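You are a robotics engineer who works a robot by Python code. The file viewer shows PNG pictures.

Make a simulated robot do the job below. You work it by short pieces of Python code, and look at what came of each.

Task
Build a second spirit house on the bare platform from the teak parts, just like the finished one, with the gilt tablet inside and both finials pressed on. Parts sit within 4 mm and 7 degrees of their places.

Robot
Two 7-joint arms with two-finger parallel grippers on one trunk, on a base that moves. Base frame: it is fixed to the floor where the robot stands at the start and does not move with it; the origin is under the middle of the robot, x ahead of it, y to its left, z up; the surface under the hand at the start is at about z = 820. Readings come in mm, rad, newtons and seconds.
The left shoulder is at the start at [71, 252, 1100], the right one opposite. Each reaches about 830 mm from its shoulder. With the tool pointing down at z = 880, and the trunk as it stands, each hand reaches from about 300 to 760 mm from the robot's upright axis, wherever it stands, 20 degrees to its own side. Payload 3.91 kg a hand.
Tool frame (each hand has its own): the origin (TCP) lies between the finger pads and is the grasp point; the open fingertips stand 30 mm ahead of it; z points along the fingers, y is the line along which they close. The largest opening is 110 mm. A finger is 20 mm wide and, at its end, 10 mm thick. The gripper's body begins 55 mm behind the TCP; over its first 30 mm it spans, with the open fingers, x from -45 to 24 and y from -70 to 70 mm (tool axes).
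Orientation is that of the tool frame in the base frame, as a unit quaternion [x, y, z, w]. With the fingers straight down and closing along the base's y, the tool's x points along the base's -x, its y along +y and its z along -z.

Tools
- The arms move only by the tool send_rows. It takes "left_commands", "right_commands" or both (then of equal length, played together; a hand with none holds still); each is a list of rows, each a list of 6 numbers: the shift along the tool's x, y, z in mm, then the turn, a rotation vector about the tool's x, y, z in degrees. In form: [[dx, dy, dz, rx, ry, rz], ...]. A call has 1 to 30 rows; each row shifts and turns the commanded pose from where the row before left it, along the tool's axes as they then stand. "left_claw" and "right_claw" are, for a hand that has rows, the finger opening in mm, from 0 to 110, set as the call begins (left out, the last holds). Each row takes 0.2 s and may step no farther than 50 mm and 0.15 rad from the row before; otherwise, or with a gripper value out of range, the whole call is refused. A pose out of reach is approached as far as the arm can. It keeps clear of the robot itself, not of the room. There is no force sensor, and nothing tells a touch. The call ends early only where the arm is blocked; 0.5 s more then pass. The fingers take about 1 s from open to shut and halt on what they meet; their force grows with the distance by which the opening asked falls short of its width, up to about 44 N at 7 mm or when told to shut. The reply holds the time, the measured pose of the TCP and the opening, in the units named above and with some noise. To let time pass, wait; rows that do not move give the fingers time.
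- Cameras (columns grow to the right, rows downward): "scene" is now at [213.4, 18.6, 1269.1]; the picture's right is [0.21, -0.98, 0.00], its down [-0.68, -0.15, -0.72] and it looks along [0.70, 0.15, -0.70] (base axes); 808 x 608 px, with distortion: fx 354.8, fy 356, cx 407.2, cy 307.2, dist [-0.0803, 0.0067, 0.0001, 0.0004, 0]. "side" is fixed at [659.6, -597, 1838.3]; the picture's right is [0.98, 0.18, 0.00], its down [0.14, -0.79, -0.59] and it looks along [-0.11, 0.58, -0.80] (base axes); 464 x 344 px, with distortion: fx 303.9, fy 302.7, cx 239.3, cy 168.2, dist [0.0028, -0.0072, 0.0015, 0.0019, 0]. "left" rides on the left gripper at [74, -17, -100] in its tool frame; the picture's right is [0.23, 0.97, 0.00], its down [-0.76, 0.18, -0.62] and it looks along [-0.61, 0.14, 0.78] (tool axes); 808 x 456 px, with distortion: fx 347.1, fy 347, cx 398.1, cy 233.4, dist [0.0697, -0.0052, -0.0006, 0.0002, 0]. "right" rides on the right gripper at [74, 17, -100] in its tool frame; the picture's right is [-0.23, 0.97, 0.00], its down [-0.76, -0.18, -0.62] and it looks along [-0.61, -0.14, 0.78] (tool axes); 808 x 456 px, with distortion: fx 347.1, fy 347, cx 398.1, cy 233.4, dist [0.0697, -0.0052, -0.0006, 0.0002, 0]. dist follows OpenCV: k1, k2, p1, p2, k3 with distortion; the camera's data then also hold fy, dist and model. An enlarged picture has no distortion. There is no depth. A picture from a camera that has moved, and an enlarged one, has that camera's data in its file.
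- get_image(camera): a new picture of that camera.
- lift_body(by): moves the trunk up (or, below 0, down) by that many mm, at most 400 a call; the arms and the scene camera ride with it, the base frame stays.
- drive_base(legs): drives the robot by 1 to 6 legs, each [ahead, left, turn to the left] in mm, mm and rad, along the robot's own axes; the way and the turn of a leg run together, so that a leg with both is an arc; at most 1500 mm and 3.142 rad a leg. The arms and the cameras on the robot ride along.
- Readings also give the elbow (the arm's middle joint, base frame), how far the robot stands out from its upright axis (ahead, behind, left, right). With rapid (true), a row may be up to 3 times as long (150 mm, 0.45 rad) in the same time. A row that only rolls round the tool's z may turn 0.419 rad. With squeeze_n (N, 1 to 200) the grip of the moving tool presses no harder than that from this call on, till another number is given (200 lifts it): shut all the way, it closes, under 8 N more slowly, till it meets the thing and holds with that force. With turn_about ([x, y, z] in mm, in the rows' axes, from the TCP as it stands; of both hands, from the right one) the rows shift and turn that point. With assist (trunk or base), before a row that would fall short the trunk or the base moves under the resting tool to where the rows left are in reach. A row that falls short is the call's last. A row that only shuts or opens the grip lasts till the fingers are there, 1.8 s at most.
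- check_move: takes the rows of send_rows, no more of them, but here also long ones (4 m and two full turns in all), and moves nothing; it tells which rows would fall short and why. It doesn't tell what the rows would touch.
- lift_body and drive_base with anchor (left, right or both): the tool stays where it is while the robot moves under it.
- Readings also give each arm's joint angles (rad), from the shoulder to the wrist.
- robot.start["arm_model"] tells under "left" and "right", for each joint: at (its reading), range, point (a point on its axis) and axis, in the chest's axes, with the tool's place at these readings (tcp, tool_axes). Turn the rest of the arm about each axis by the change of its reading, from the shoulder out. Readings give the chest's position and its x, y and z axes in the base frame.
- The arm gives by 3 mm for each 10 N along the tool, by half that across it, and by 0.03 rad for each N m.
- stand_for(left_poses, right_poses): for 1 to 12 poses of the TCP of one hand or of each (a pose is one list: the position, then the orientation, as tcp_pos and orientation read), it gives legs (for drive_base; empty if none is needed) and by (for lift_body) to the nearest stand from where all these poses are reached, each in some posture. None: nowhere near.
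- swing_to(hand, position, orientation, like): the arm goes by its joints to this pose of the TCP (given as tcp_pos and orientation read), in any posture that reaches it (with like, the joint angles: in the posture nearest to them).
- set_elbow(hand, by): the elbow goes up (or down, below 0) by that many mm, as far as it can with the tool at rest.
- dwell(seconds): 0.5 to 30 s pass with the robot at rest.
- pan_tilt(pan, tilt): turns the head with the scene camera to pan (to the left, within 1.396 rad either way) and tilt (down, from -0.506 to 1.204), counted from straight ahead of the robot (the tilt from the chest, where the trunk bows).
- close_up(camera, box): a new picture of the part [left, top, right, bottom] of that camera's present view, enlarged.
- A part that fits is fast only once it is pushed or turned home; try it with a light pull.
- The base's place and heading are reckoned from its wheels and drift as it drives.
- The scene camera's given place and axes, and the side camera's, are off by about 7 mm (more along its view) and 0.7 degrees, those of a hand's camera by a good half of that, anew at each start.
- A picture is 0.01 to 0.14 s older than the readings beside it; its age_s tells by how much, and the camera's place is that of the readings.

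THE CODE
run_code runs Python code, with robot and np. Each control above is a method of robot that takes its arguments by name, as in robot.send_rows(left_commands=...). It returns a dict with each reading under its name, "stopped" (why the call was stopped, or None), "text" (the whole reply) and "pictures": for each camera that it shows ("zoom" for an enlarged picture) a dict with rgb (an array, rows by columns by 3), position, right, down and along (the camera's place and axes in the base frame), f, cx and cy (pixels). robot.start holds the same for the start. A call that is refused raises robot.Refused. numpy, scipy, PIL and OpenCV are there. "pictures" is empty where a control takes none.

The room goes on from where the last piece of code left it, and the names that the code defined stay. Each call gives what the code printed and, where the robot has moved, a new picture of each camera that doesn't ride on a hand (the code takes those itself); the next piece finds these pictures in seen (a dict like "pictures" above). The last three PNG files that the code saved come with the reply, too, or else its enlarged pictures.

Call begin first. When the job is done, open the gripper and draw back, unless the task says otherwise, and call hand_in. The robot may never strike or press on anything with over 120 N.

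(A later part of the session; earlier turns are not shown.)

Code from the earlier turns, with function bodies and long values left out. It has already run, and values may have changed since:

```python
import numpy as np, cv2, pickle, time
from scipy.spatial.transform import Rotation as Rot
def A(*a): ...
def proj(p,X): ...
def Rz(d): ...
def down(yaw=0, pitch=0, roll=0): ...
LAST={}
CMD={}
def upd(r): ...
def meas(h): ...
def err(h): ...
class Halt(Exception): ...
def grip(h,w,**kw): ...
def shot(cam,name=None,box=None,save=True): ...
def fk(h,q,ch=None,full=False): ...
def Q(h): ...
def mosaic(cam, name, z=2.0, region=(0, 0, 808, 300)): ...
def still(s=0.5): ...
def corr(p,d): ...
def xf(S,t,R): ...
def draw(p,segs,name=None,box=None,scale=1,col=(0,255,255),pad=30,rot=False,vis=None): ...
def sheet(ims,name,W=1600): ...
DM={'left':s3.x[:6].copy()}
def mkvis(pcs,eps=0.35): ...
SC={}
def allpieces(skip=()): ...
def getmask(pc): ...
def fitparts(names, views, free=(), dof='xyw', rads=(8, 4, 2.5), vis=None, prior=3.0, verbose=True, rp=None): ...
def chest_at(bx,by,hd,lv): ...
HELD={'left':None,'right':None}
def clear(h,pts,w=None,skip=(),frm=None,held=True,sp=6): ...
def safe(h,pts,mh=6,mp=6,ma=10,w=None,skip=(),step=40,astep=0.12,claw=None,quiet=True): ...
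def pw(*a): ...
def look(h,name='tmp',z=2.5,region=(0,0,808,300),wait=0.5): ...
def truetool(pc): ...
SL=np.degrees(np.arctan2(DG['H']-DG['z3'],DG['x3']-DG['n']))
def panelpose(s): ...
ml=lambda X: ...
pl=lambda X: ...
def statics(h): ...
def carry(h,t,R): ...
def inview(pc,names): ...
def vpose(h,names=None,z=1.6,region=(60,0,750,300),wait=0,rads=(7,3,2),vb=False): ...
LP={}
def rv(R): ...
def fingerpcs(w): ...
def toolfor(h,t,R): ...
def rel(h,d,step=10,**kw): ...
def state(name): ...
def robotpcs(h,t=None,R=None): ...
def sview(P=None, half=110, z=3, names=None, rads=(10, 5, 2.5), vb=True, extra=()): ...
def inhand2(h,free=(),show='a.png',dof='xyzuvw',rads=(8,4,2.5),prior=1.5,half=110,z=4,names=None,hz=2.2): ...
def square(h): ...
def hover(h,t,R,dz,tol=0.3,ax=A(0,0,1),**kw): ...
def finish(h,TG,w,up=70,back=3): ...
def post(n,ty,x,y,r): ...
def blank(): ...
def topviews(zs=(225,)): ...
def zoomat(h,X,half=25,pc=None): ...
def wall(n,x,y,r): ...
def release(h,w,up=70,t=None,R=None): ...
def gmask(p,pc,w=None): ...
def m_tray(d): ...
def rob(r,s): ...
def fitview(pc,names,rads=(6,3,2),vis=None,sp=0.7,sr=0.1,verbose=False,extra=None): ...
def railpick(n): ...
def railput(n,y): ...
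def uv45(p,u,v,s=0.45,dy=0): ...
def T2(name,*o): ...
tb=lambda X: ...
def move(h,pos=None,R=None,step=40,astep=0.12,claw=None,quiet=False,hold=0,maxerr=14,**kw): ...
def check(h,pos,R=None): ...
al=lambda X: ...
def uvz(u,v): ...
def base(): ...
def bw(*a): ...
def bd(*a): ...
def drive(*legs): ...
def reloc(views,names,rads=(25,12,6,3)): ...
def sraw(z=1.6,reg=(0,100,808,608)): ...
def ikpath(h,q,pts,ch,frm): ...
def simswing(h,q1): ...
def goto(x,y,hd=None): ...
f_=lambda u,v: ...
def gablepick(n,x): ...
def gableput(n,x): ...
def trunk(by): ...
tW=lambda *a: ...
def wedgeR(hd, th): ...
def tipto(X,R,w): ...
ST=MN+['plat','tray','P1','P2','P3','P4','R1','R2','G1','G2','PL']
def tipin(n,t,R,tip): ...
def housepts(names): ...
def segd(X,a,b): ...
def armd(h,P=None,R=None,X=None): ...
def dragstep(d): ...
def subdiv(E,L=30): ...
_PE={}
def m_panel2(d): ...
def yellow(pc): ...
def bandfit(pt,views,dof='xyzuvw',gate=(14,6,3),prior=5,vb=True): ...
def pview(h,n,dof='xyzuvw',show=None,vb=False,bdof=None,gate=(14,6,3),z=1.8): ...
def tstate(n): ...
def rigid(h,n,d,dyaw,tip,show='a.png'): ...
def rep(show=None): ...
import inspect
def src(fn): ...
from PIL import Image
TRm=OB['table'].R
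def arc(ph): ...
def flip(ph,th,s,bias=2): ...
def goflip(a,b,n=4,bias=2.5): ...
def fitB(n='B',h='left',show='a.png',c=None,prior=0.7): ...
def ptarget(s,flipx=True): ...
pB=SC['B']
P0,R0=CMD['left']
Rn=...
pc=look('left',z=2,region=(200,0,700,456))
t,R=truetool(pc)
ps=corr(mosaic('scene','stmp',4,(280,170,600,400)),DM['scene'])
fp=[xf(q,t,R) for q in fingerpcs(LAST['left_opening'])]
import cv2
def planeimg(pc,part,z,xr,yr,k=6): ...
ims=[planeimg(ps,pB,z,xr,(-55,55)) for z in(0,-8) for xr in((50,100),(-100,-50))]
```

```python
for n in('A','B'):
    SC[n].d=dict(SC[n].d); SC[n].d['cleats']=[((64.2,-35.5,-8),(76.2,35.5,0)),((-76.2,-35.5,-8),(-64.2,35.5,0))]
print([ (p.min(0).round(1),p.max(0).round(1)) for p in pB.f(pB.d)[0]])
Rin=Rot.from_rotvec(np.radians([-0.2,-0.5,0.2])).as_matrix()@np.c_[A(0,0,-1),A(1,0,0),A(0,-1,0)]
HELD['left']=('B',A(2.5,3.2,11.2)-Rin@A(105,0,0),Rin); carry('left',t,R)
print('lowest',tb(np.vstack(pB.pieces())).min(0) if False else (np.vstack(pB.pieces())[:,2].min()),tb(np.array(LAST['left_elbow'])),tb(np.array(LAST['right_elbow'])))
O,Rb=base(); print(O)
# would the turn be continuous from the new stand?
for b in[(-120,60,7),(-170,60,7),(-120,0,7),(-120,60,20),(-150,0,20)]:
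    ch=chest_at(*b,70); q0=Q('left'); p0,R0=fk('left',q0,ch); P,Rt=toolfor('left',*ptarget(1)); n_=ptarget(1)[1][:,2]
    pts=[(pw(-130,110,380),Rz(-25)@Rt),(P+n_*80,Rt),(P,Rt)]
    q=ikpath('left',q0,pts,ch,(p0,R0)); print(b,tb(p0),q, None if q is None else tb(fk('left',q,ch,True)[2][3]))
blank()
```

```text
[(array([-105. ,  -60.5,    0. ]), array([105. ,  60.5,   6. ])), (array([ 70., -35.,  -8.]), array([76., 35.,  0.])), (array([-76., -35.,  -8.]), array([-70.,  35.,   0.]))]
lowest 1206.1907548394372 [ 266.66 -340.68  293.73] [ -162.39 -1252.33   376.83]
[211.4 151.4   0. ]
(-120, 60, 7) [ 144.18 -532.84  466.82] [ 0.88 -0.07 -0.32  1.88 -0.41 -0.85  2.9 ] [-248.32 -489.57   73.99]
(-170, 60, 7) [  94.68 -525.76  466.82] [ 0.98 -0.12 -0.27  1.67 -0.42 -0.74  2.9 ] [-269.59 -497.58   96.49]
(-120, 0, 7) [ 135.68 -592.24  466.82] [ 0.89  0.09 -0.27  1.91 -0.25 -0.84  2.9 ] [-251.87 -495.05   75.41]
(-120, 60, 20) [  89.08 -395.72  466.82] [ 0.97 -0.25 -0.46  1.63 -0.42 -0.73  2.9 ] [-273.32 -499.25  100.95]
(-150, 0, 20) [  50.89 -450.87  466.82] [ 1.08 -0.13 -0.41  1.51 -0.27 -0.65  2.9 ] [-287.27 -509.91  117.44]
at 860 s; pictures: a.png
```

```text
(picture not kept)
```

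```python
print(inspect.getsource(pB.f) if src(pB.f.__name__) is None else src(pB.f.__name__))
P0,R0=CMD['left']; safe('left',[(P0+A(0,30,30),R0@Rz(55) if (R0@Rz(55))[2,0]<0.5 else R0@Rz(-55))],step=15,astep=0.08); t,R=meas('left'); carry('left',t,R)
print('lowest',np.vstack(pB.pieces())[:,2].min(),Q('left'),tb(np.array(LAST['left_elbow'])))
goto(-130,70,7); t,R=meas('left'); carry('left',t,R); print(tb(t),tb(np.array(LAST['left_elbow'])),LAST['left_opening'])
blank()
```

```text
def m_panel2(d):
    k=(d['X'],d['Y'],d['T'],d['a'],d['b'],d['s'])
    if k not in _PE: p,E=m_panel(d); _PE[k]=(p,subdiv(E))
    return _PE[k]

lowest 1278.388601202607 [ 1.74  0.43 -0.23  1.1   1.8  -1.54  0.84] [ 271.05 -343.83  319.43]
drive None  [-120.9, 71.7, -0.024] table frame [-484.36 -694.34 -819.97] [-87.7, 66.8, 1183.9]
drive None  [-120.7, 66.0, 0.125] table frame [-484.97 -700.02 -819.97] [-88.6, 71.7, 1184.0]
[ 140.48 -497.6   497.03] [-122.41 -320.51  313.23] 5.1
at 867 s; pictures: scene, side, a.png
```

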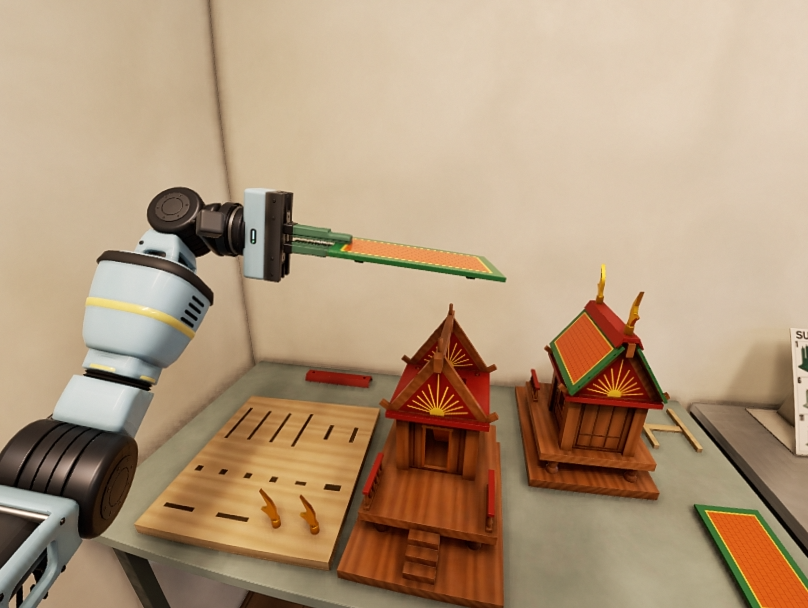

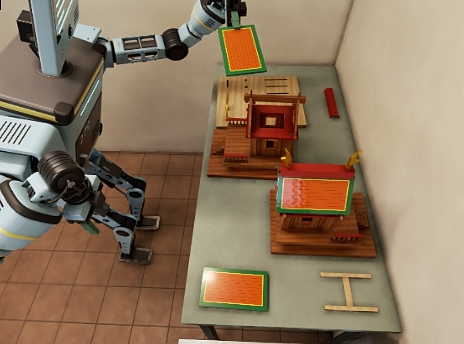

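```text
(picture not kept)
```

```python
_PE.clear(); print([ (p.min(0).round(1),p.max(0).round(1)) for p in pB.f(pB.d)[0]])
upd(robot.pan_tilt(pan=0.0,tilt=0.45)); print(ST)
STN=[k for k in SC if k not in('A','B','cap')]
reloc([sraw()],STN)
upd(robot.pan_tilt(pan=-0.85,tilt=0.45)); p=shot('scene'); Image.fromarray(p['rgb']).save('b.png'); 
z=shot('scene',box=[304,230,504,380]); Image.fromarray(z['rgb']).save('c.png')
```

```text
[(array([-105. ,  -60.5,    0. ]), array([105. ,  60.5,   6. ])), (array([ 64.2, -35.5,  -8. ]), array([76.2, 35.5,  0. ])), (array([-76.2, -35.5,  -8. ]), array([-64.2,  35.5,   0. ]))]
['Mplat', 'MP1', 'MP2', 'MP3', 'MP4', 'Mplate', 'MG1', 'MA', 'MB', 'Mcap', 'plat', 'tray', 'P1', 'P2', 'P3', 'P4', 'R1', 'R2', 'G1', 'G2', 'PL']
reloc [ 0.37 -1.74  1.55 -0.02] n 1420 med 0.56
reloc [ 0.05 -0.24 -0.06  0.02] n 1424 med 0.42
reloc [ 0.06 -0.03 -0.46 -0.03] n 1414 med 0.25
reloc [ 0.08  0.04 -0.12  0.  ] n 1375 med 0.22
at 869 s; pictures: scene, side, b.png, c.png
```

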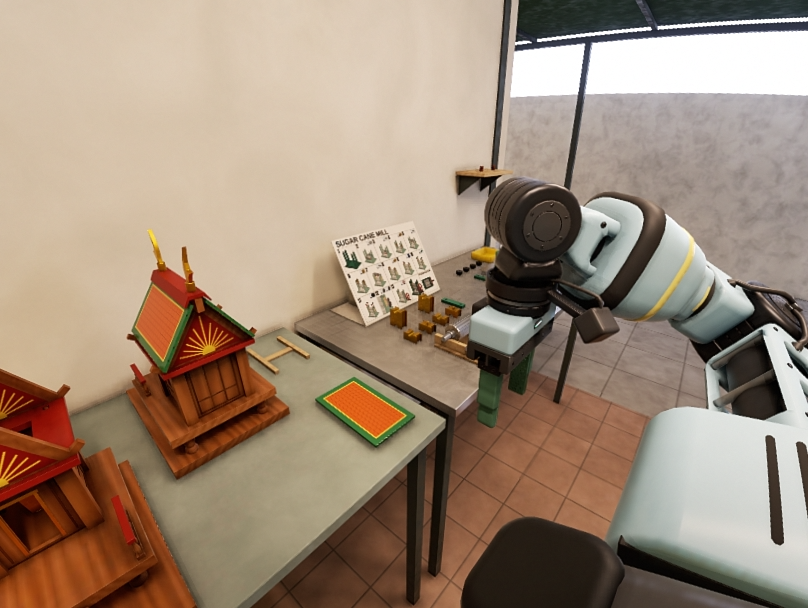

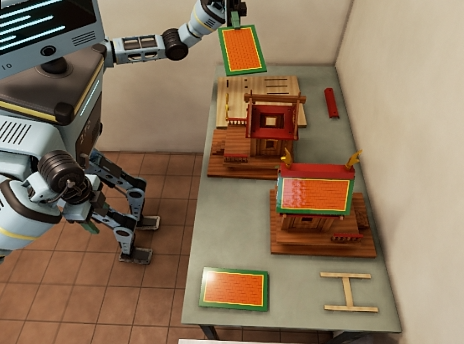

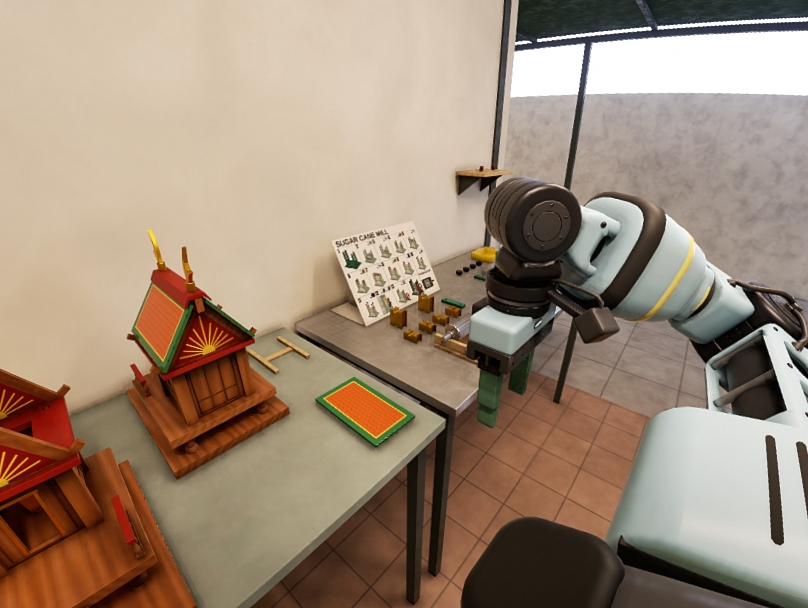

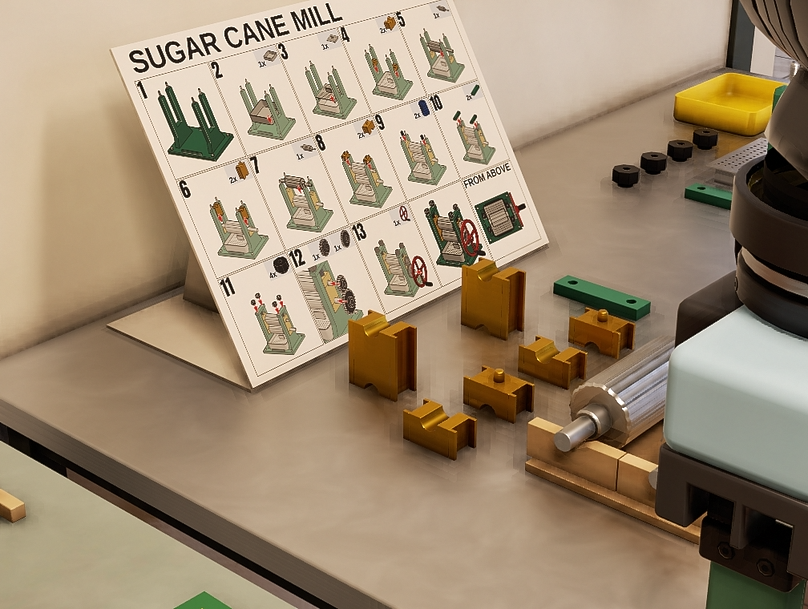

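```python
upd(robot.pan_tilt(pan=0.15,tilt=0.4))
TG=ptarget(1); nB=TG[1][:,2]; P,Rt=toolfor('left',*TG); P0,R0=CMD['left']
sg=1 if (R0@Rz(55))[2,0]>0.5 else -1; print('roll sign that raises q7',sg)
R1=R0@Rz(-sg*85); R2=R0@Rz(-sg*170)
Rt2=Rt@Rz(sg*135)   # target attitude, still to be rolled by -135
print(np.degrees(Rot.from_matrix(Rt2@R2.T).magnitude()))
P1=pw(-135,150,400); P2=pw(-125,150,330)
pts=[(P0,R1),(P0,R2),(P1,Rt2),(P1,Rt@Rz(sg*70)),(P2,Rt),(P+nB*60,Rt),(P,Rt)]
q=Q('left'); fr=CMD['left']
for a in pts:
    q=ikpath('left',q,[a],None,fr); fr=a
    if q is None: print('none'); break
    print(q,tb(fk('left',q,None,True)[2][3]))
print(clear('left',pts[:-1])); print(check('left',pts)); blank()
```

```text
roll sign that raises q7 -1
78.04572132302548
[ 1.73  0.39 -0.16  1.1   1.74 -1.58 -0.63] [-119.02 -330.35  312.39]
[ 1.73  0.36 -0.11  1.1   1.69 -1.61 -2.11] [-116.62 -337.83  310.44]
[ 1.42  0.33 -0.36  1.97  0.08 -1.33 -0.94] [-141.47 -354.07  213.27]
[ 1.63  0.63 -0.73  1.97  0.21 -1.27 -1.68] [-155.03 -269.54  283.07]
[ 1.77  0.82 -1.17  1.99  0.11 -1.14 -2.5 ] [-180.47 -225.89  319.32]
[ 1.6   0.68 -1.27  1.93 -0.19 -1.17 -2.35] [-165.23 -263.18  263.43]
[ 1.55  0.54 -1.31  1.85 -0.3  -1.23 -2.31] [-150.11 -302.94  240.73]
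{'hand': (40, None), 'held': (40, None), 'arm': (42, None)}
every row is in reach
at 871 s; pictures: scene, side, a.png
```

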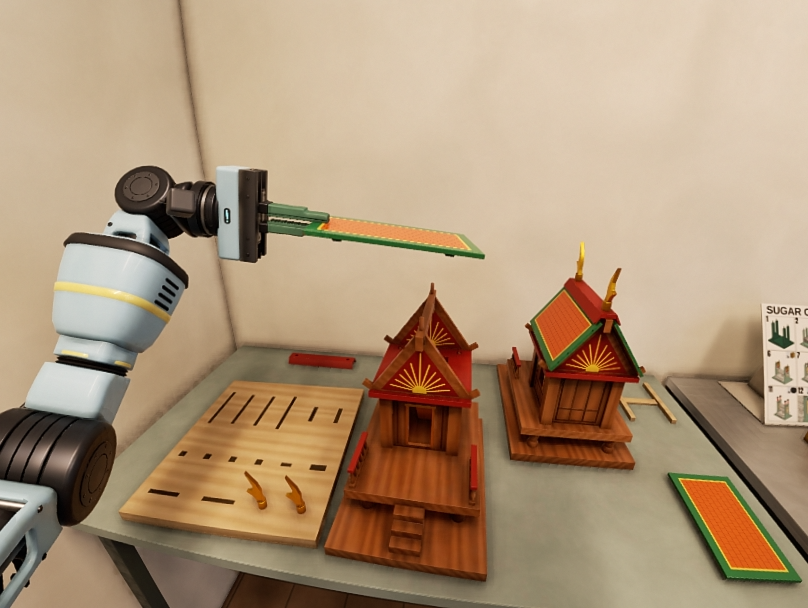

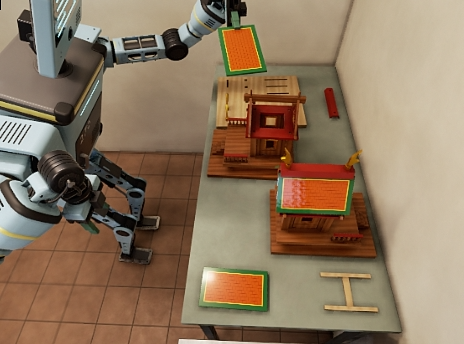

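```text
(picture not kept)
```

```python
print(safe('left',pts[:5],step=25,astep=0.1)); print(Q('left'),tb(np.array(LAST['left_elbow'])),err('left'),LAST['left_opening'])
LOOSE={'A','B','cap'}
pc,ps=inhand2('left',rads=(8,4,2.5),prior=0.7,half=100,z=4)
t,R=truetool(pc); print('corner',(pB.t+pB.R@A(105,0,0)-t)@R)
```

```text
{'hand': (40, None), 'held': (40, None), 'arm': (42, None)}
[ 1.75  0.81 -1.15  1.99  0.1  -1.15 -2.52] [-179.23 -225.81  312.12] (array([2.51, 0.39, 0.74]), array([ 0.08, -0.02, -0.29])) 5.1
view [-1.39 -0.83  0.22 -0.01  0.03  0.16] n 328 med 0.38 in 0.82
view [ 0.58  0.21  0.95 -0.05  0.11  0.1 ] n 281 med 0.19 in 0.89
['B'] n 424 med 0.26 in 0.84 {} sd [0.2  0.05 0.06 0.03 0.04 0.02]
in hand [  1.38   3.4  116.77] change [-0.2  -0.17  0.58] [ 0.29 -0.14 -0.11]
corner [ 2.56  3.57 11.78]
at 887 s; pictures: scene, side, a.png
```

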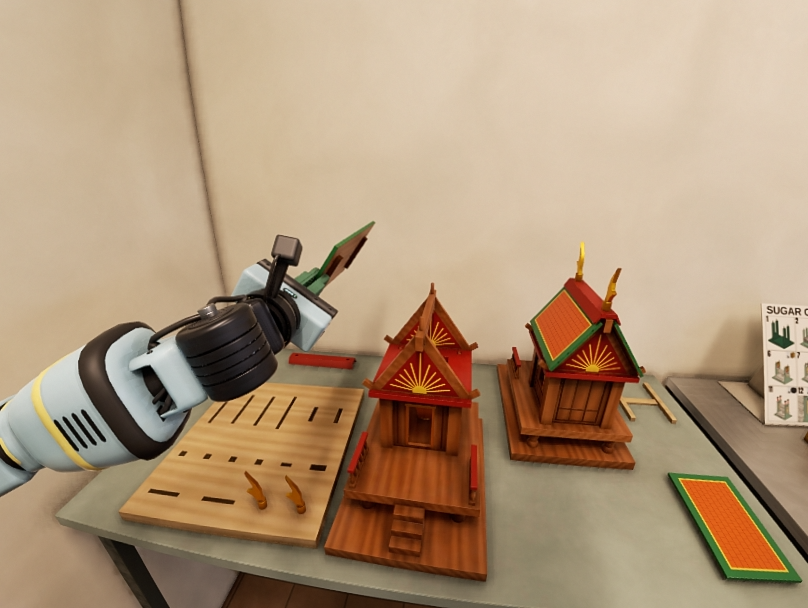

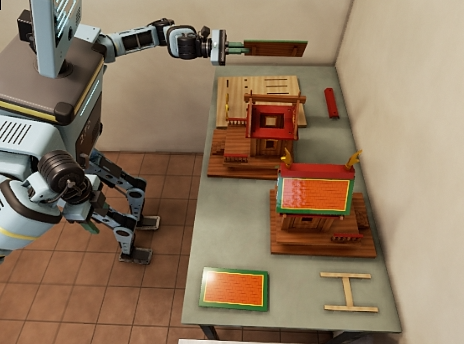

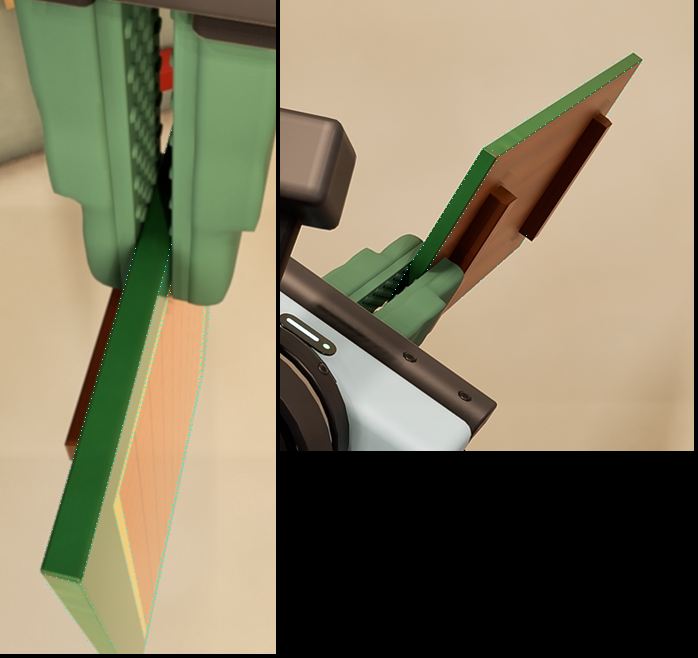

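```python
for n in('G1','G2','PL'): print(n,*state(n))
print([k for k in SC]); 
def ptarget(s,flipx=True,up=0,dx=0):
    t_,R_=panelpose(s); sl=A(0,-s*np.cos(np.radians(SL)),np.sin(np.radians(SL))); t_=t_+sl*(up+0.5)+A(dx,0,0)
    R_=R_@Rz(180) if flipx else R_
    return pw(*t_),SC['plat'].R@R_
print(panelpose(1)[0],SL)
TG=ptarget(1,up=2.5); nB=TG[1][:,2]; P,Rt=toolfor('left',*TG)
for d in(25,10,5,2,0): print(d,clear('left',[(P+nB*d,Rt)],frm=(P+nB*(d+1),Rt)))
print(safe('left',[(P+nB*70,Rt),(P+nB*35,Rt)],step=20)); 
t,R,pc=hover('left',*TG,25,tol=0.5,ax=nB)
def sidez(P,half=22,name=None):
    p=shot('side'); uv=proj(p,P)[0]; hw=half*464/344; z=shot('side',box=[uv[0]-hw,uv[1]-half,uv[0]+hw,uv[1]+half]); 
    if name: Image.fromarray(z['rgb']).resize((928,688),Image.BICUBIC).save(name)
    return z
sidez(pw(0,30,200),30,'b.png'); draw(pc,np.concatenate([SC[k].edges() for k in('B','G1','G2','PL')]),'a.png',vis=mkvis(allpieces()),rot=True,scale=0.9);
```

```text
G1 [ 81.   0. 135.] [  0.   0. -90.]
G2 [-81.   0. 135.] [  0.   0. -90.]
PL [  0.   0. 125.] [0. 0. 0.]
['plat', 'tray', 'P1', 'P2', 'P3', 'P4', 'W1', 'W2', 'W3', 'W4', 'G1', 'G2', 'R1', 'R2', 'T', 'S', 'F1', 'F2', 'Mplat', 'MP1', 'MP2', 'MP3', 'MP4', 'Mwalls', 'Mplate', 'MG1', 'MG2', 'MA', 'MB', 'Mbeam', 'Mcap', 'MF1', 'MF2', 'B', 'A', 'PL', 'beam', 'cap']
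[  0.    44.65 191.81] 54.70061859019201
25 {'hand': (16.1, 'G2'), 'held': (9.2, 'G2'), 'arm': (42, None)}
10 {'hand': (1.8, 'G2'), 'held': (2.0, 'G1'), 'arm': (42, None)}
5 {'hand': (1.8, 'G2'), 'held': (0.9, 'G1'), 'arm': (42, None)}
2 {'hand': (1.7, 'G2'), 'held': (0.9, 'G1'), 'arm': (42, None)}
0 {'hand': (1.7, 'G2'), 'held': (0.0, 'G2'), 'arm': (42, None)}
{'hand': (23.8, 'G2'), 'held': (19.2, 'G2'), 'arm': (42, None)}
servo 7 left over [0.73 0.91 0.11] [ 0.33 -0.18 -0.14]
at 894 s; pictures: scene, side, b.png, a.png
```

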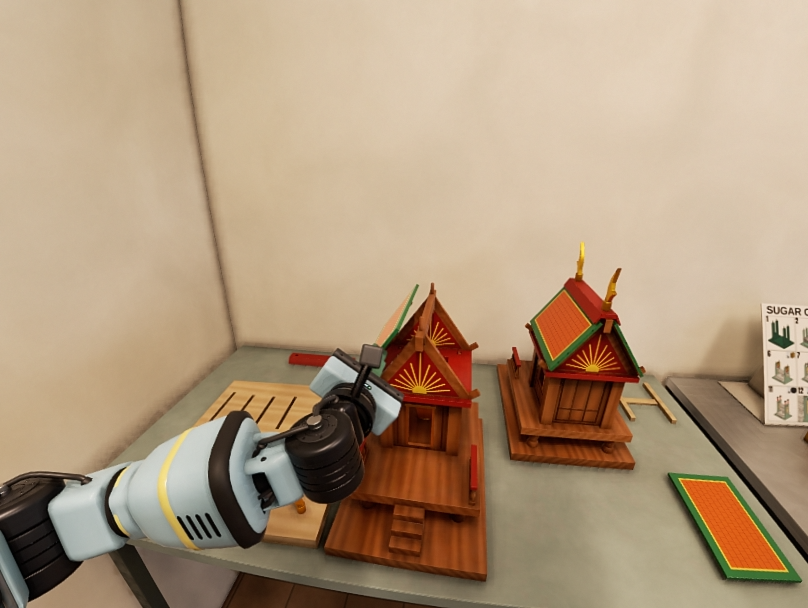

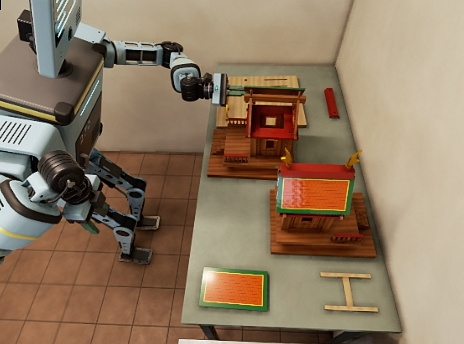

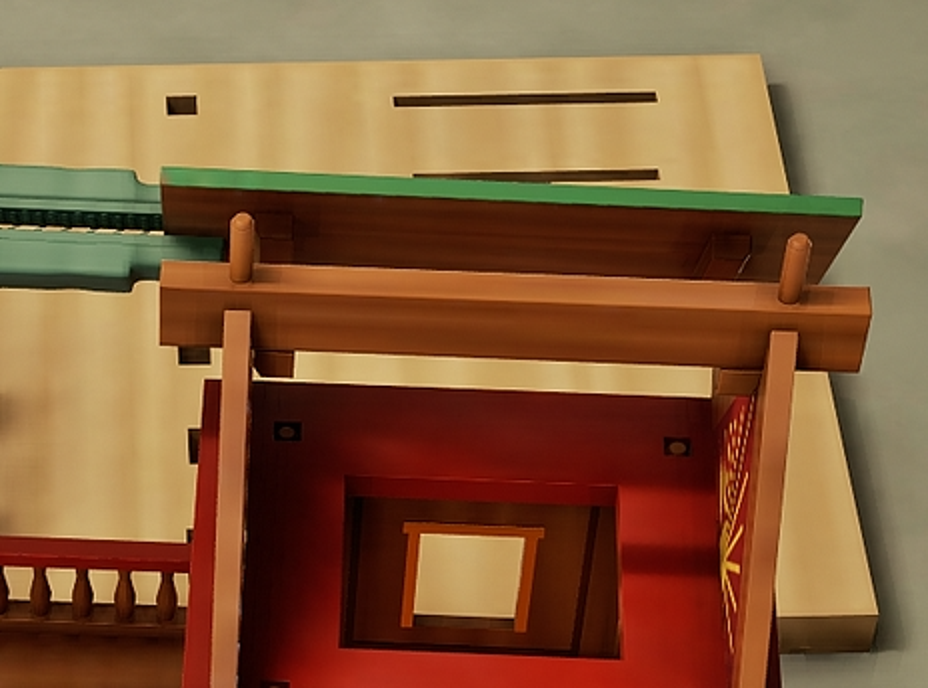

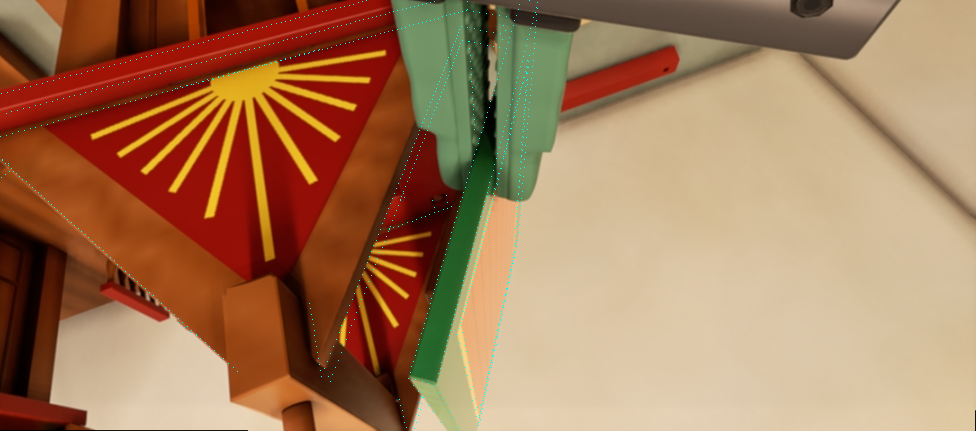

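```python
HN=['G1','G2','PL','beam','plat','P1','P2','P3','P4','R1','R2']
DS=np.zeros(6)
def sideview(P=None,half=30,names=None,rads=(6,3,2),vb=False,first=False):
    global DS
    P=pw(0,0,190) if P is None else P
    p=shot('side'); uv=proj(corr(p,DS),P)[0]; hw=half*464/344; z=shot('side',box=[uv[0]-hw,uv[1]-half,uv[0]+hw,uv[1]+half]); z['cam']='side'
    z['_m']=None
    pc=corr(z,DS); vis=mkvis(allpieces()+robotpcs('left')+robotpcs('right'))
    if first: pc,d=fitview(pc,inview(pc,names or HN),(14,9,5),vis=vis,sp=4,sr=0.4,verbose=True); DS=DS+d; pc=corr(z,DS)
    pc,d=fitview(pc,inview(pc,names or HN),rads,vis=vis,sp=2,sr=0.2,verbose=vb); DS=DS+d
    return pc
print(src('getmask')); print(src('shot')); print(SC['beam'].edges().shape)
z=shot('side',box=[200,60,330,156]); print(z.keys(),z['f'],z['rgb'].shape)
draw(z,np.concatenate([SC[k].edges() for k in HN+['B']]),'a.png',vis=mkvis(allpieces()),scale=2);
```

```text
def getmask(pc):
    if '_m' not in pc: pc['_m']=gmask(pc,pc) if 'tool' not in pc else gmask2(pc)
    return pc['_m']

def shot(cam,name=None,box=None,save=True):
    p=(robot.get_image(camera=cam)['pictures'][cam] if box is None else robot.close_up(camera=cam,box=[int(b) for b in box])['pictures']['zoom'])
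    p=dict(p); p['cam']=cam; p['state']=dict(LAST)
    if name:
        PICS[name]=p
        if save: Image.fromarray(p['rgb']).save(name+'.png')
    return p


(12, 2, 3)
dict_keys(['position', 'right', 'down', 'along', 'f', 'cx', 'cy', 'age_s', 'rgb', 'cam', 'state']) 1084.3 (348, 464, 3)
at 894 s; pictures: a.png
```

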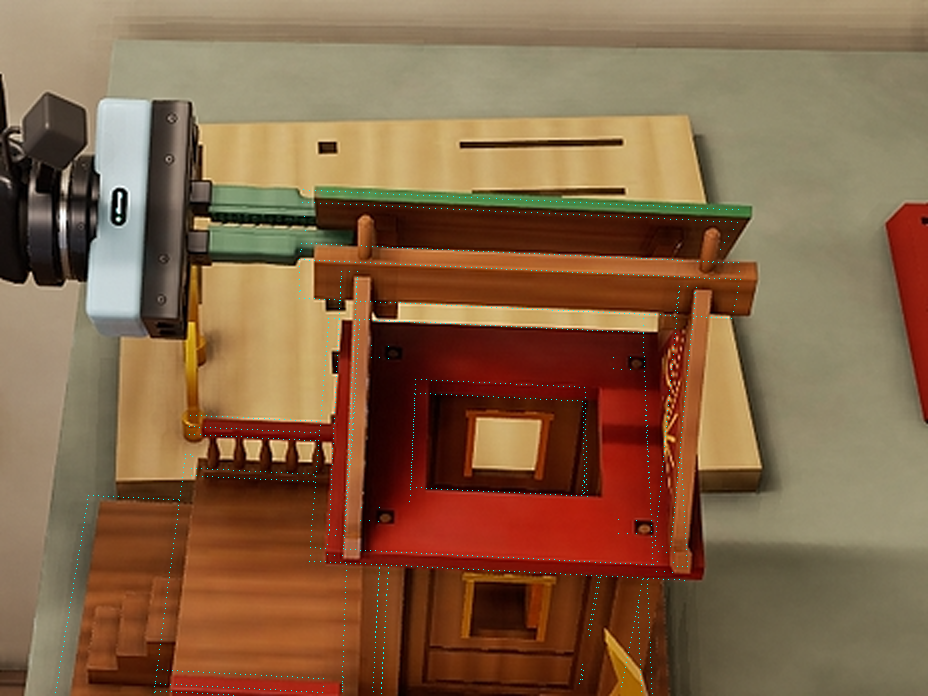

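```python
z['_m']=None; vis=mkvis(allpieces()+robotpcs('left'))
best=None
for s_ in(1,-1):
    d0=A(0,0,0,0,0.35*s_,0); pc_,d=fitview(corr(z,d0),HN+['tray'],(6,4,2),vis=vis,sp=4,sr=0.4,verbose=True)
    u=proj(pc_,pw(0,0,135))[0]-proj(z,pw(0,0,135))[0]; print(u)
    if u[0]>4: best=d0+d
DS=best; print(DS)
def meas3(h,n,prior=0.7,dof='xyzuvw',show='a.png',hand=True,scene=True):
    vs=[]
    if hand: t,R,pc=vpose(h,[k for k in statics(h)]); vs.append(pc)
    sd=sideview(pw(0,10,200),30); vs.append(sd)
    if scene: ps=sview(pw(0,0,190),90,4.5,HN+['Mplat','MA','MB'],vb=False); vs.append(ps)
    vis=mkvis(allpieces()+robotpcs(h,*((t,R) if hand else meas(h))))
    s0=state(n)
    fitparts([n],vs,[],dof,(4,2.5),vis=vis,prior=prior); print(n,'was',*s0,'now',*state(n))
    if show: sheet([draw(v,np.concatenate([SC[k].edges() for k in(n,'G1','G2','beam')]),box='auto' if v['cam']=='scene' else None,vis=vis,rot=v['cam'] in('left','right'),pad=30,scale=(1.6 if v['cam']=='side' else 1)) for v in vs[(1 if hand else 0):]],show)
    return vs
vs=meas3('left','B'); print(pl(TG[0]+nB*25))
```

```text
view [-5.37 -3.58  5.3   0.05 -0.18 -0.5 ] n 521 med 0.24 in 0.93
[7.52 0.59]
view [ 6.76 -1.09  5.57 -0.03  0.3  -0.42] n 415 med 0.44 in 0.77
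[-8.18  0.  ]
[-5.37 -3.58  5.3   0.05  0.17 -0.5 ]
['B'] n 277 med 0.19 in 0.89 {} sd [0.23 0.13 0.17 0.1  0.12 0.08]
B was [ -0.92  62.47 208.75] [  54.96   -0.19 -179.87] now [ -1.95  63.2  210.53] [ 54.98  -0.39 179.74]
[ -0.    63.32 208.7 ]
at 894 s; pictures: a.png
```

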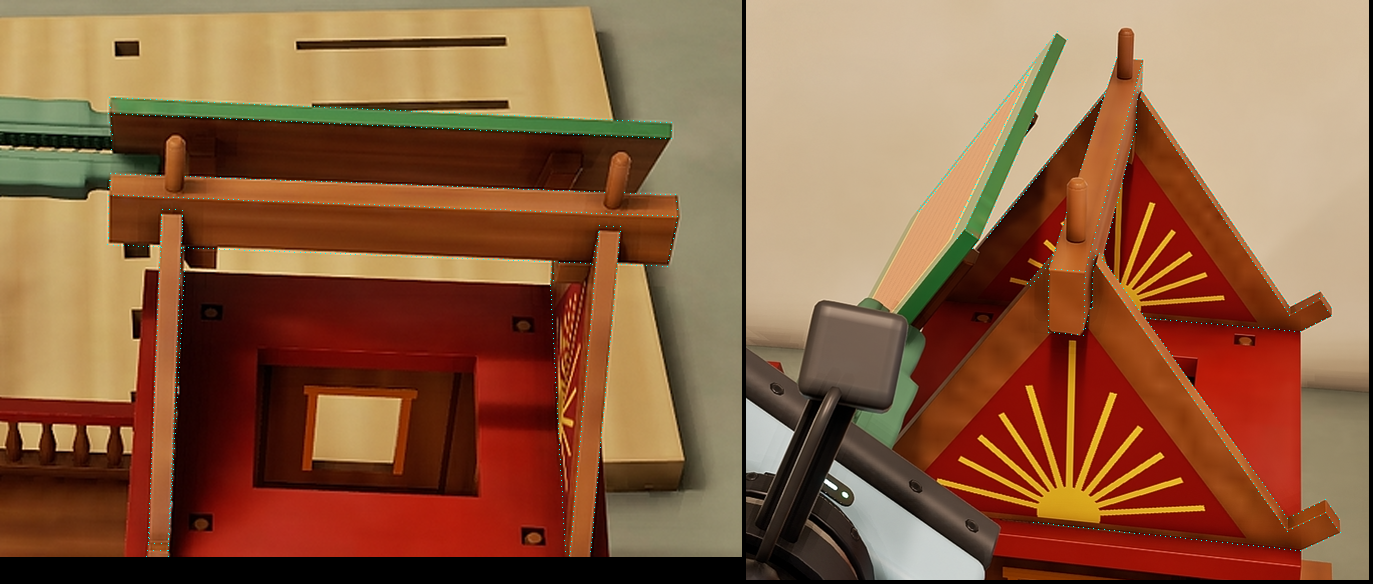

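```python
def see2(h,n,show=None,vb=False,dof='xyzuvw',P=None,names=None):
    p=SC[n]; P=pw(0,0,195) if P is None else P; names=names or HN
    sd=sideview(P,30,names=names); ps=sview(P,90,4.5,names+['Mplat','MA','MB'],vb=False); vs=[sd,ps]
    vis=mkvis(allpieces()+robotpcs(h))
    s=fitparts([n],vs,[],dof,(4,2.5),vis=vis,prior=1.0,verbose=vb)
    if show: sheet([draw(v,np.concatenate([SC[k].edges() for k in(n,'G1','G2','beam')]),box='auto' if v['cam']=='scene' else None,vis=vis,pad=30,scale=(1.6 if v['cam']=='side' else 1)) for v in vs],show)
    return (np.abs(s.fun)<0.63).mean()
def shiftpart(h,n,t,R,g=1,step=5,rot=True):
    # move the tool so that the part goes from its measured pose to (t,R)
    p=SC[n]; dR=Rot.from_rotvec(g*Rot.from_matrix(R@p.R.T).as_rotvec()).as_matrix() if rot else np.eye(3); tn=p.t+g*(t-p.t)
    P,Rc=CMD[h]; Pm=meas(h)[0]; move(h,P+(tn+dR@(Pm-p.t)-Pm),dR@Rc,step=step,astep=0.03,quiet=True); p.t,p.R=tn,dR@p.R
def servo2(h,n,t,R,tol=0.4,tolr=0.4,N=5,**kw):
    PR=SC['plat'].R
    for i in range(N+1):
        q=see2(h,n,**kw); e=(SC[n].t-t)@PR; er=rv(SC[n].R@R.T)@PR; print('  off',e,'tilt',er,round(q,2))
        if i==N or (np.abs(e).max()<tol and np.abs(er).max()<tolr): break
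        if np.abs(e).max()>8: raise Halt('far')
        shiftpart(h,n,t,R,1 if i==0 else 0.8,rot=np.abs(er).max()>tolr*0.7)
TG=ptarget(1,up=2.5,dx=-0.3)
servo2('left','B',TG[0]+nB*25,TG[1],tol=0.7,N=2)
shiftpart('left','B',TG[0]+nB*13,TG[1]); servo2('left','B',TG[0]+nB*13,TG[1],N=4,show='a.png')
```

```text
off [-1.61  0.27  2.22] tilt [ 0.23  0.41 -0.26] 0.92
  off [ 0.22 -1.01 -0.23] tilt [-0.16  0.07 -0.18] 0.98
  off [ 0.18 -0.26  0.34] tilt [-0.54 -0.08 -0.19] 0.88
  off [-0.39 -0.27  0.68] tilt [-0.24  0.24  0.37] 0.96
  off [ 0.55  0.6  -0.62] tilt [ 0.36 -0.08 -0.09] 1.0
  off [ 0.3  -0.38  0.79] tilt [ 0.43 -0.07 -0.15] 0.92
  off [-0.11 -0.28 -0.04] tilt [-0.02 -0.07 -0.14] 0.98
at 898 s; pictures: scene, side, a.png
```

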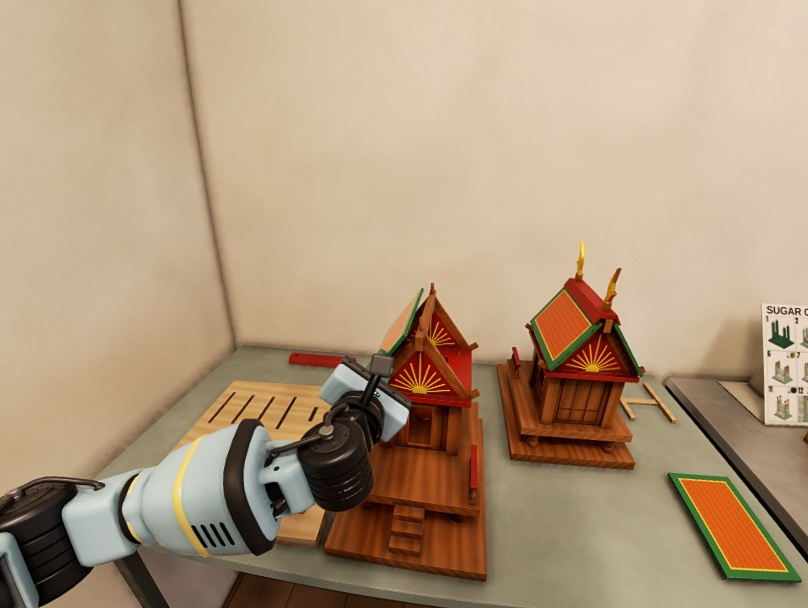

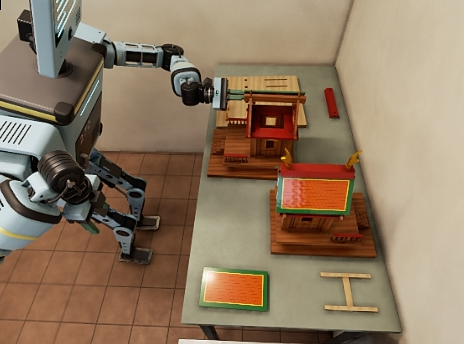

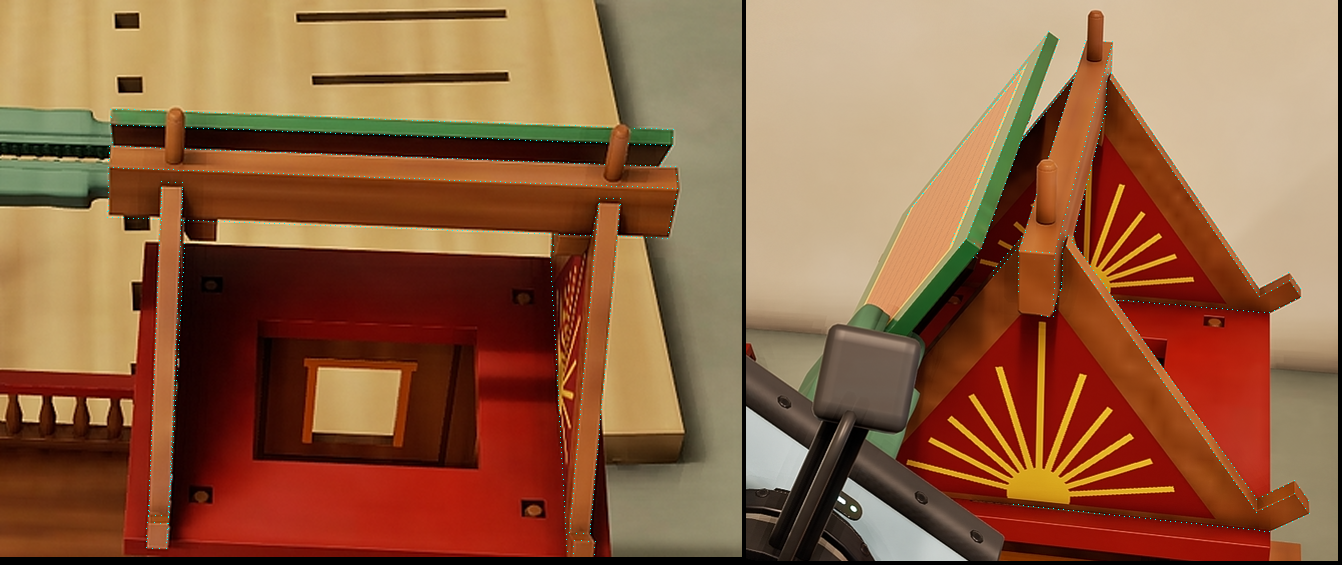

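```python
def lower(h,n,t,R,nrm,hs,maxlag=2,**kw):
    PR=SC['plat'].R; zc=(SC[n].t-t)@nrm
    for z in hs:
        e=SC[n].t-t; lat=e-nrm*(e@nrm); d=nrm*(z-zc)-0.6*lat; rel(h,d,step=2.5); SC[n].t=SC[n].t+d; zc=z
        q=see2(h,n,**kw); e=SC[n].t-t; lag=e@nrm-z; print('  z',z,'off(part axes)',e@R,'lag %.1f'%lag,'tilt',rv(SC[n].R@R.T)@PR,round(q,2),'err',err(h)[0])
        if lag>maxlag: return False
    return True
print(lower('left','B',*TG,nB,[9,6,3,1],show='a.png'))
```

```text
z 9 off(part axes) [ 0.65 -0.22  8.63] lag -0.4 tilt [-0.05 -0.02 -0.12] 0.99 err [0.66 0.6  0.42]
  z 6 off(part axes) [0.18 0.13 5.37] lag -0.6 tilt [ 0.19  0.09 -0.12] 0.95 err [-0.42 -0.23 -0.96]
  z 3 off(part axes) [-0.12 -0.28  3.79] lag 0.8 tilt [-0.05 -0.1  -0.1 ] 0.93 err [ 0.81  0.04 -0.06]
  z 1 off(part axes) [ 0.05 -0.2   0.37] lag -0.6 tilt [ 0.09 -0.04 -0.14] 0.97 err [-0.21 -0.93 -0.44]
True
at 900 s; pictures: scene, side, a.png
```

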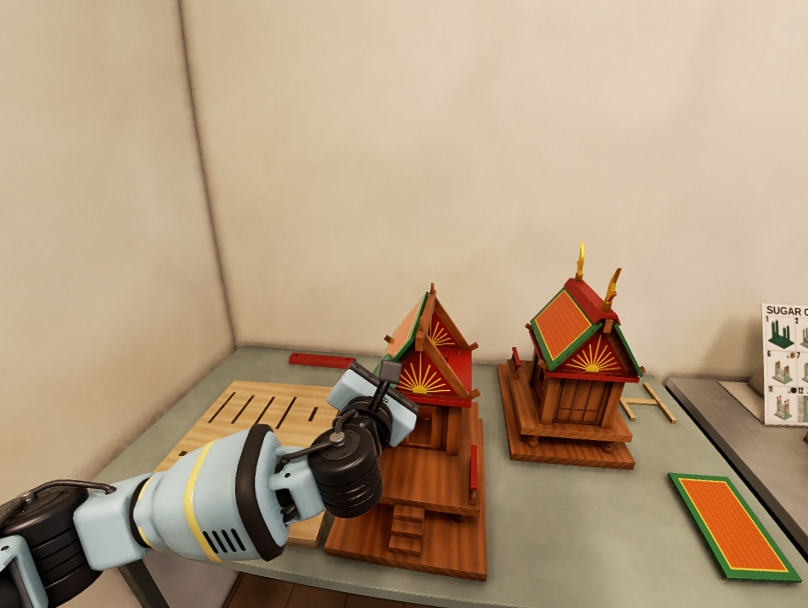

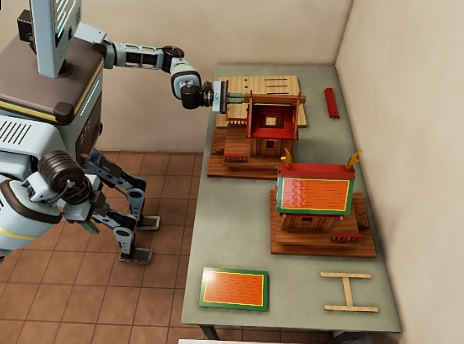

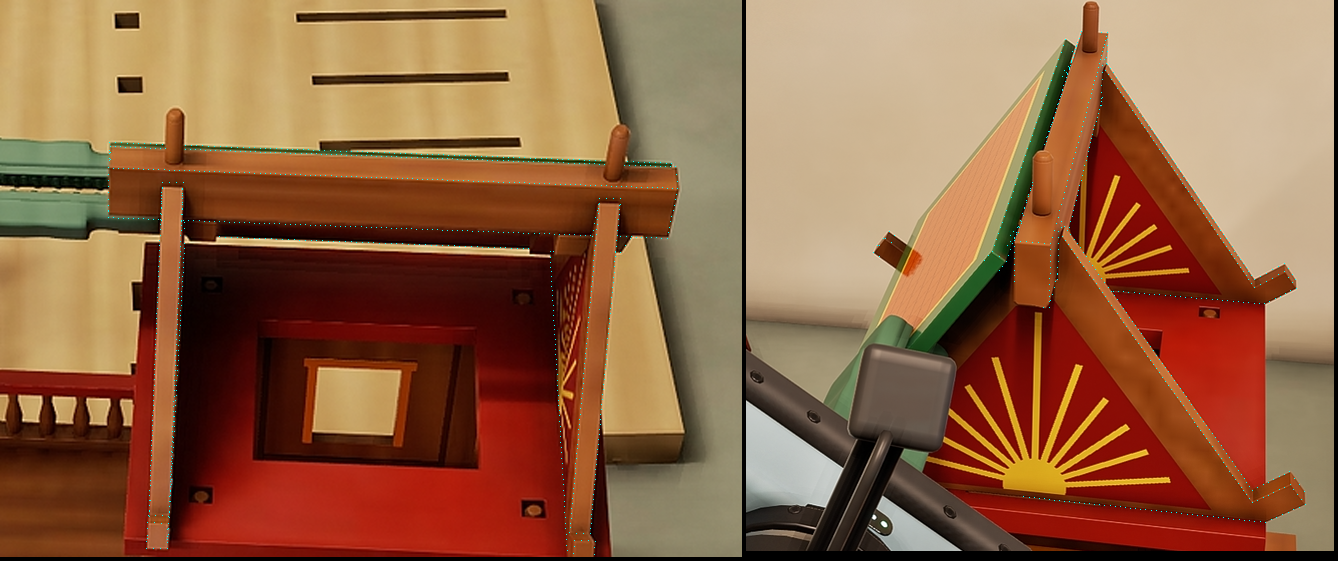

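```python
TG0=ptarget(1,up=0.3,dx=-0.3); d=TG0[0]-TG[0]; rel('left',d-nB*0.3,step=2); SC['B'].t=SC['B'].t+d
see2('left','B'); print((SC['B'].t-TG0[0])@TG0[1],err('left'))
grip('left',18); HELD['left']=None; still(0.5); see2('left','B'); print(*state('B'))
rel('left',-CMD['left'][1][:,2]*25,step=6); rel('left',-CMD['left'][1][:,2]*25+nB*20,step=12)
see2('left','B',show='a.png'); print(*state('B'))
```

```text
[-0.07  0.27  0.88] (array([0.5 , 0.25, 1.13]), array([ 0.17, -0.3 , -0.32]))
left opening 18.3 err [0.5  0.25 1.43] [ 0.17 -0.3  -0.32] left joints allow a turn about the tool's z of: [1.745, -3.316]
[ -0.21  44.32 192.49] [ 54.61   0.07 179.95]
[ -0.22  44.38 192.31] [  54.62    0.01 -179.97]
at 905 s; pictures: scene, side, a.png
```

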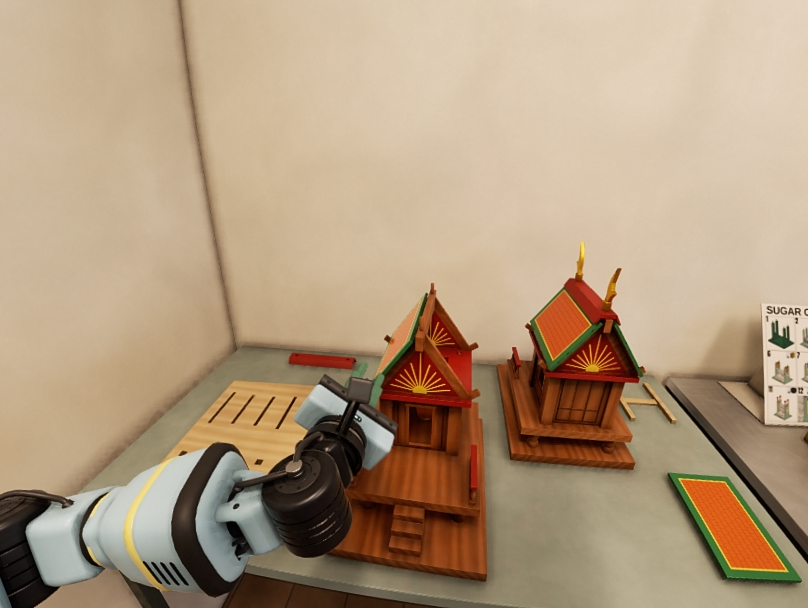

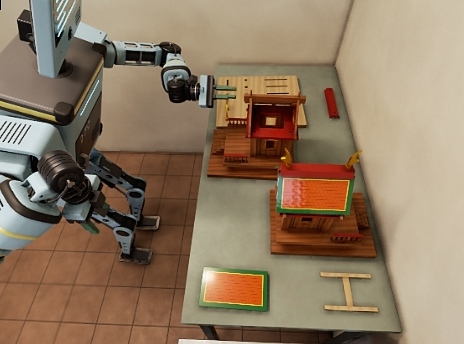

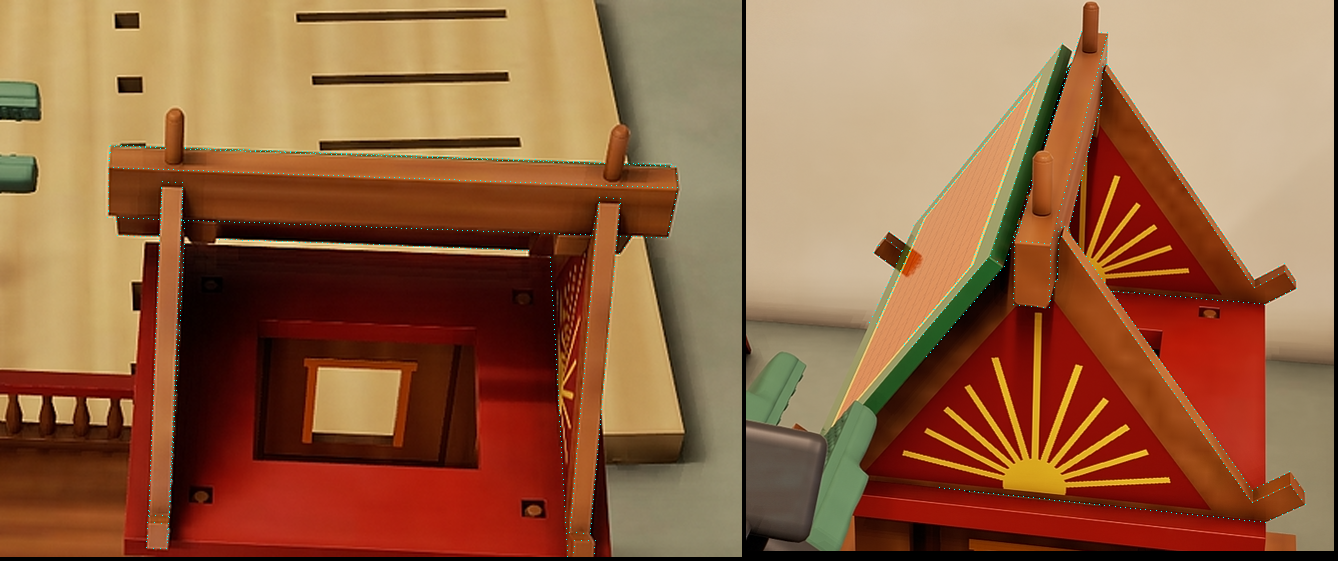

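```python
LOOSE={'A','cap'}; HN=HN+['B']
P0,R0=CMD['left']; safe('left',[(pw(-160,230,300),R0)],step=30); print(Q('left'),tb(np.array(LAST['left_elbow'])))
print(tstate('A'),Q('right'),meas('right')[0])
upd(robot.pan_tilt(pan=-0.45,tilt=0.55))
pA=SC['A']; RdA=TRm@down(0) if False else None
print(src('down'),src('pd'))
Rd=down(8.65-2); X=pA.t+pA.R@A(-70,0,6)
pts=[(X+A(0,0,150),Rd),(X+A(0,0,30+40),Rd)]
print(check('right',pts),clear('right',pts,w=0)); blank()
```

```text
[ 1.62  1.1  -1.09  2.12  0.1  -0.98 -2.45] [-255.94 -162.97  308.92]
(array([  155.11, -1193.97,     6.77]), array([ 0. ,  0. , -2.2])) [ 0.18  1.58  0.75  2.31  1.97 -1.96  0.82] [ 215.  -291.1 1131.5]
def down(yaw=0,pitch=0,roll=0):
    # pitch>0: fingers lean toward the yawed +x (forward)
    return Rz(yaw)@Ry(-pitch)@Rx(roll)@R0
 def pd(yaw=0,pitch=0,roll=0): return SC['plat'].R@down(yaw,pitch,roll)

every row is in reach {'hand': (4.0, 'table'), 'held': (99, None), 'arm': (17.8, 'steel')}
at 908 s; pictures: scene, side, a.png
```

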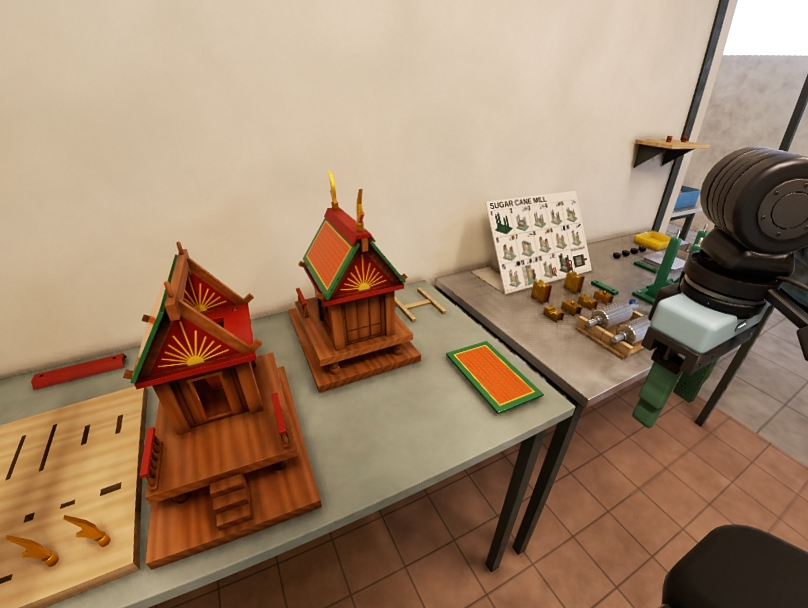

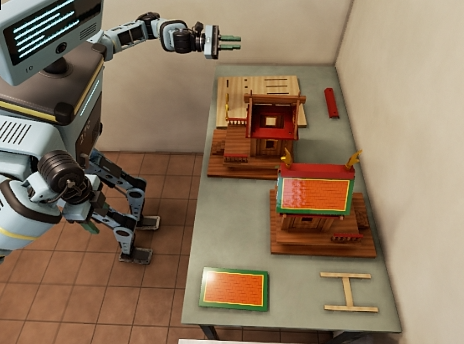

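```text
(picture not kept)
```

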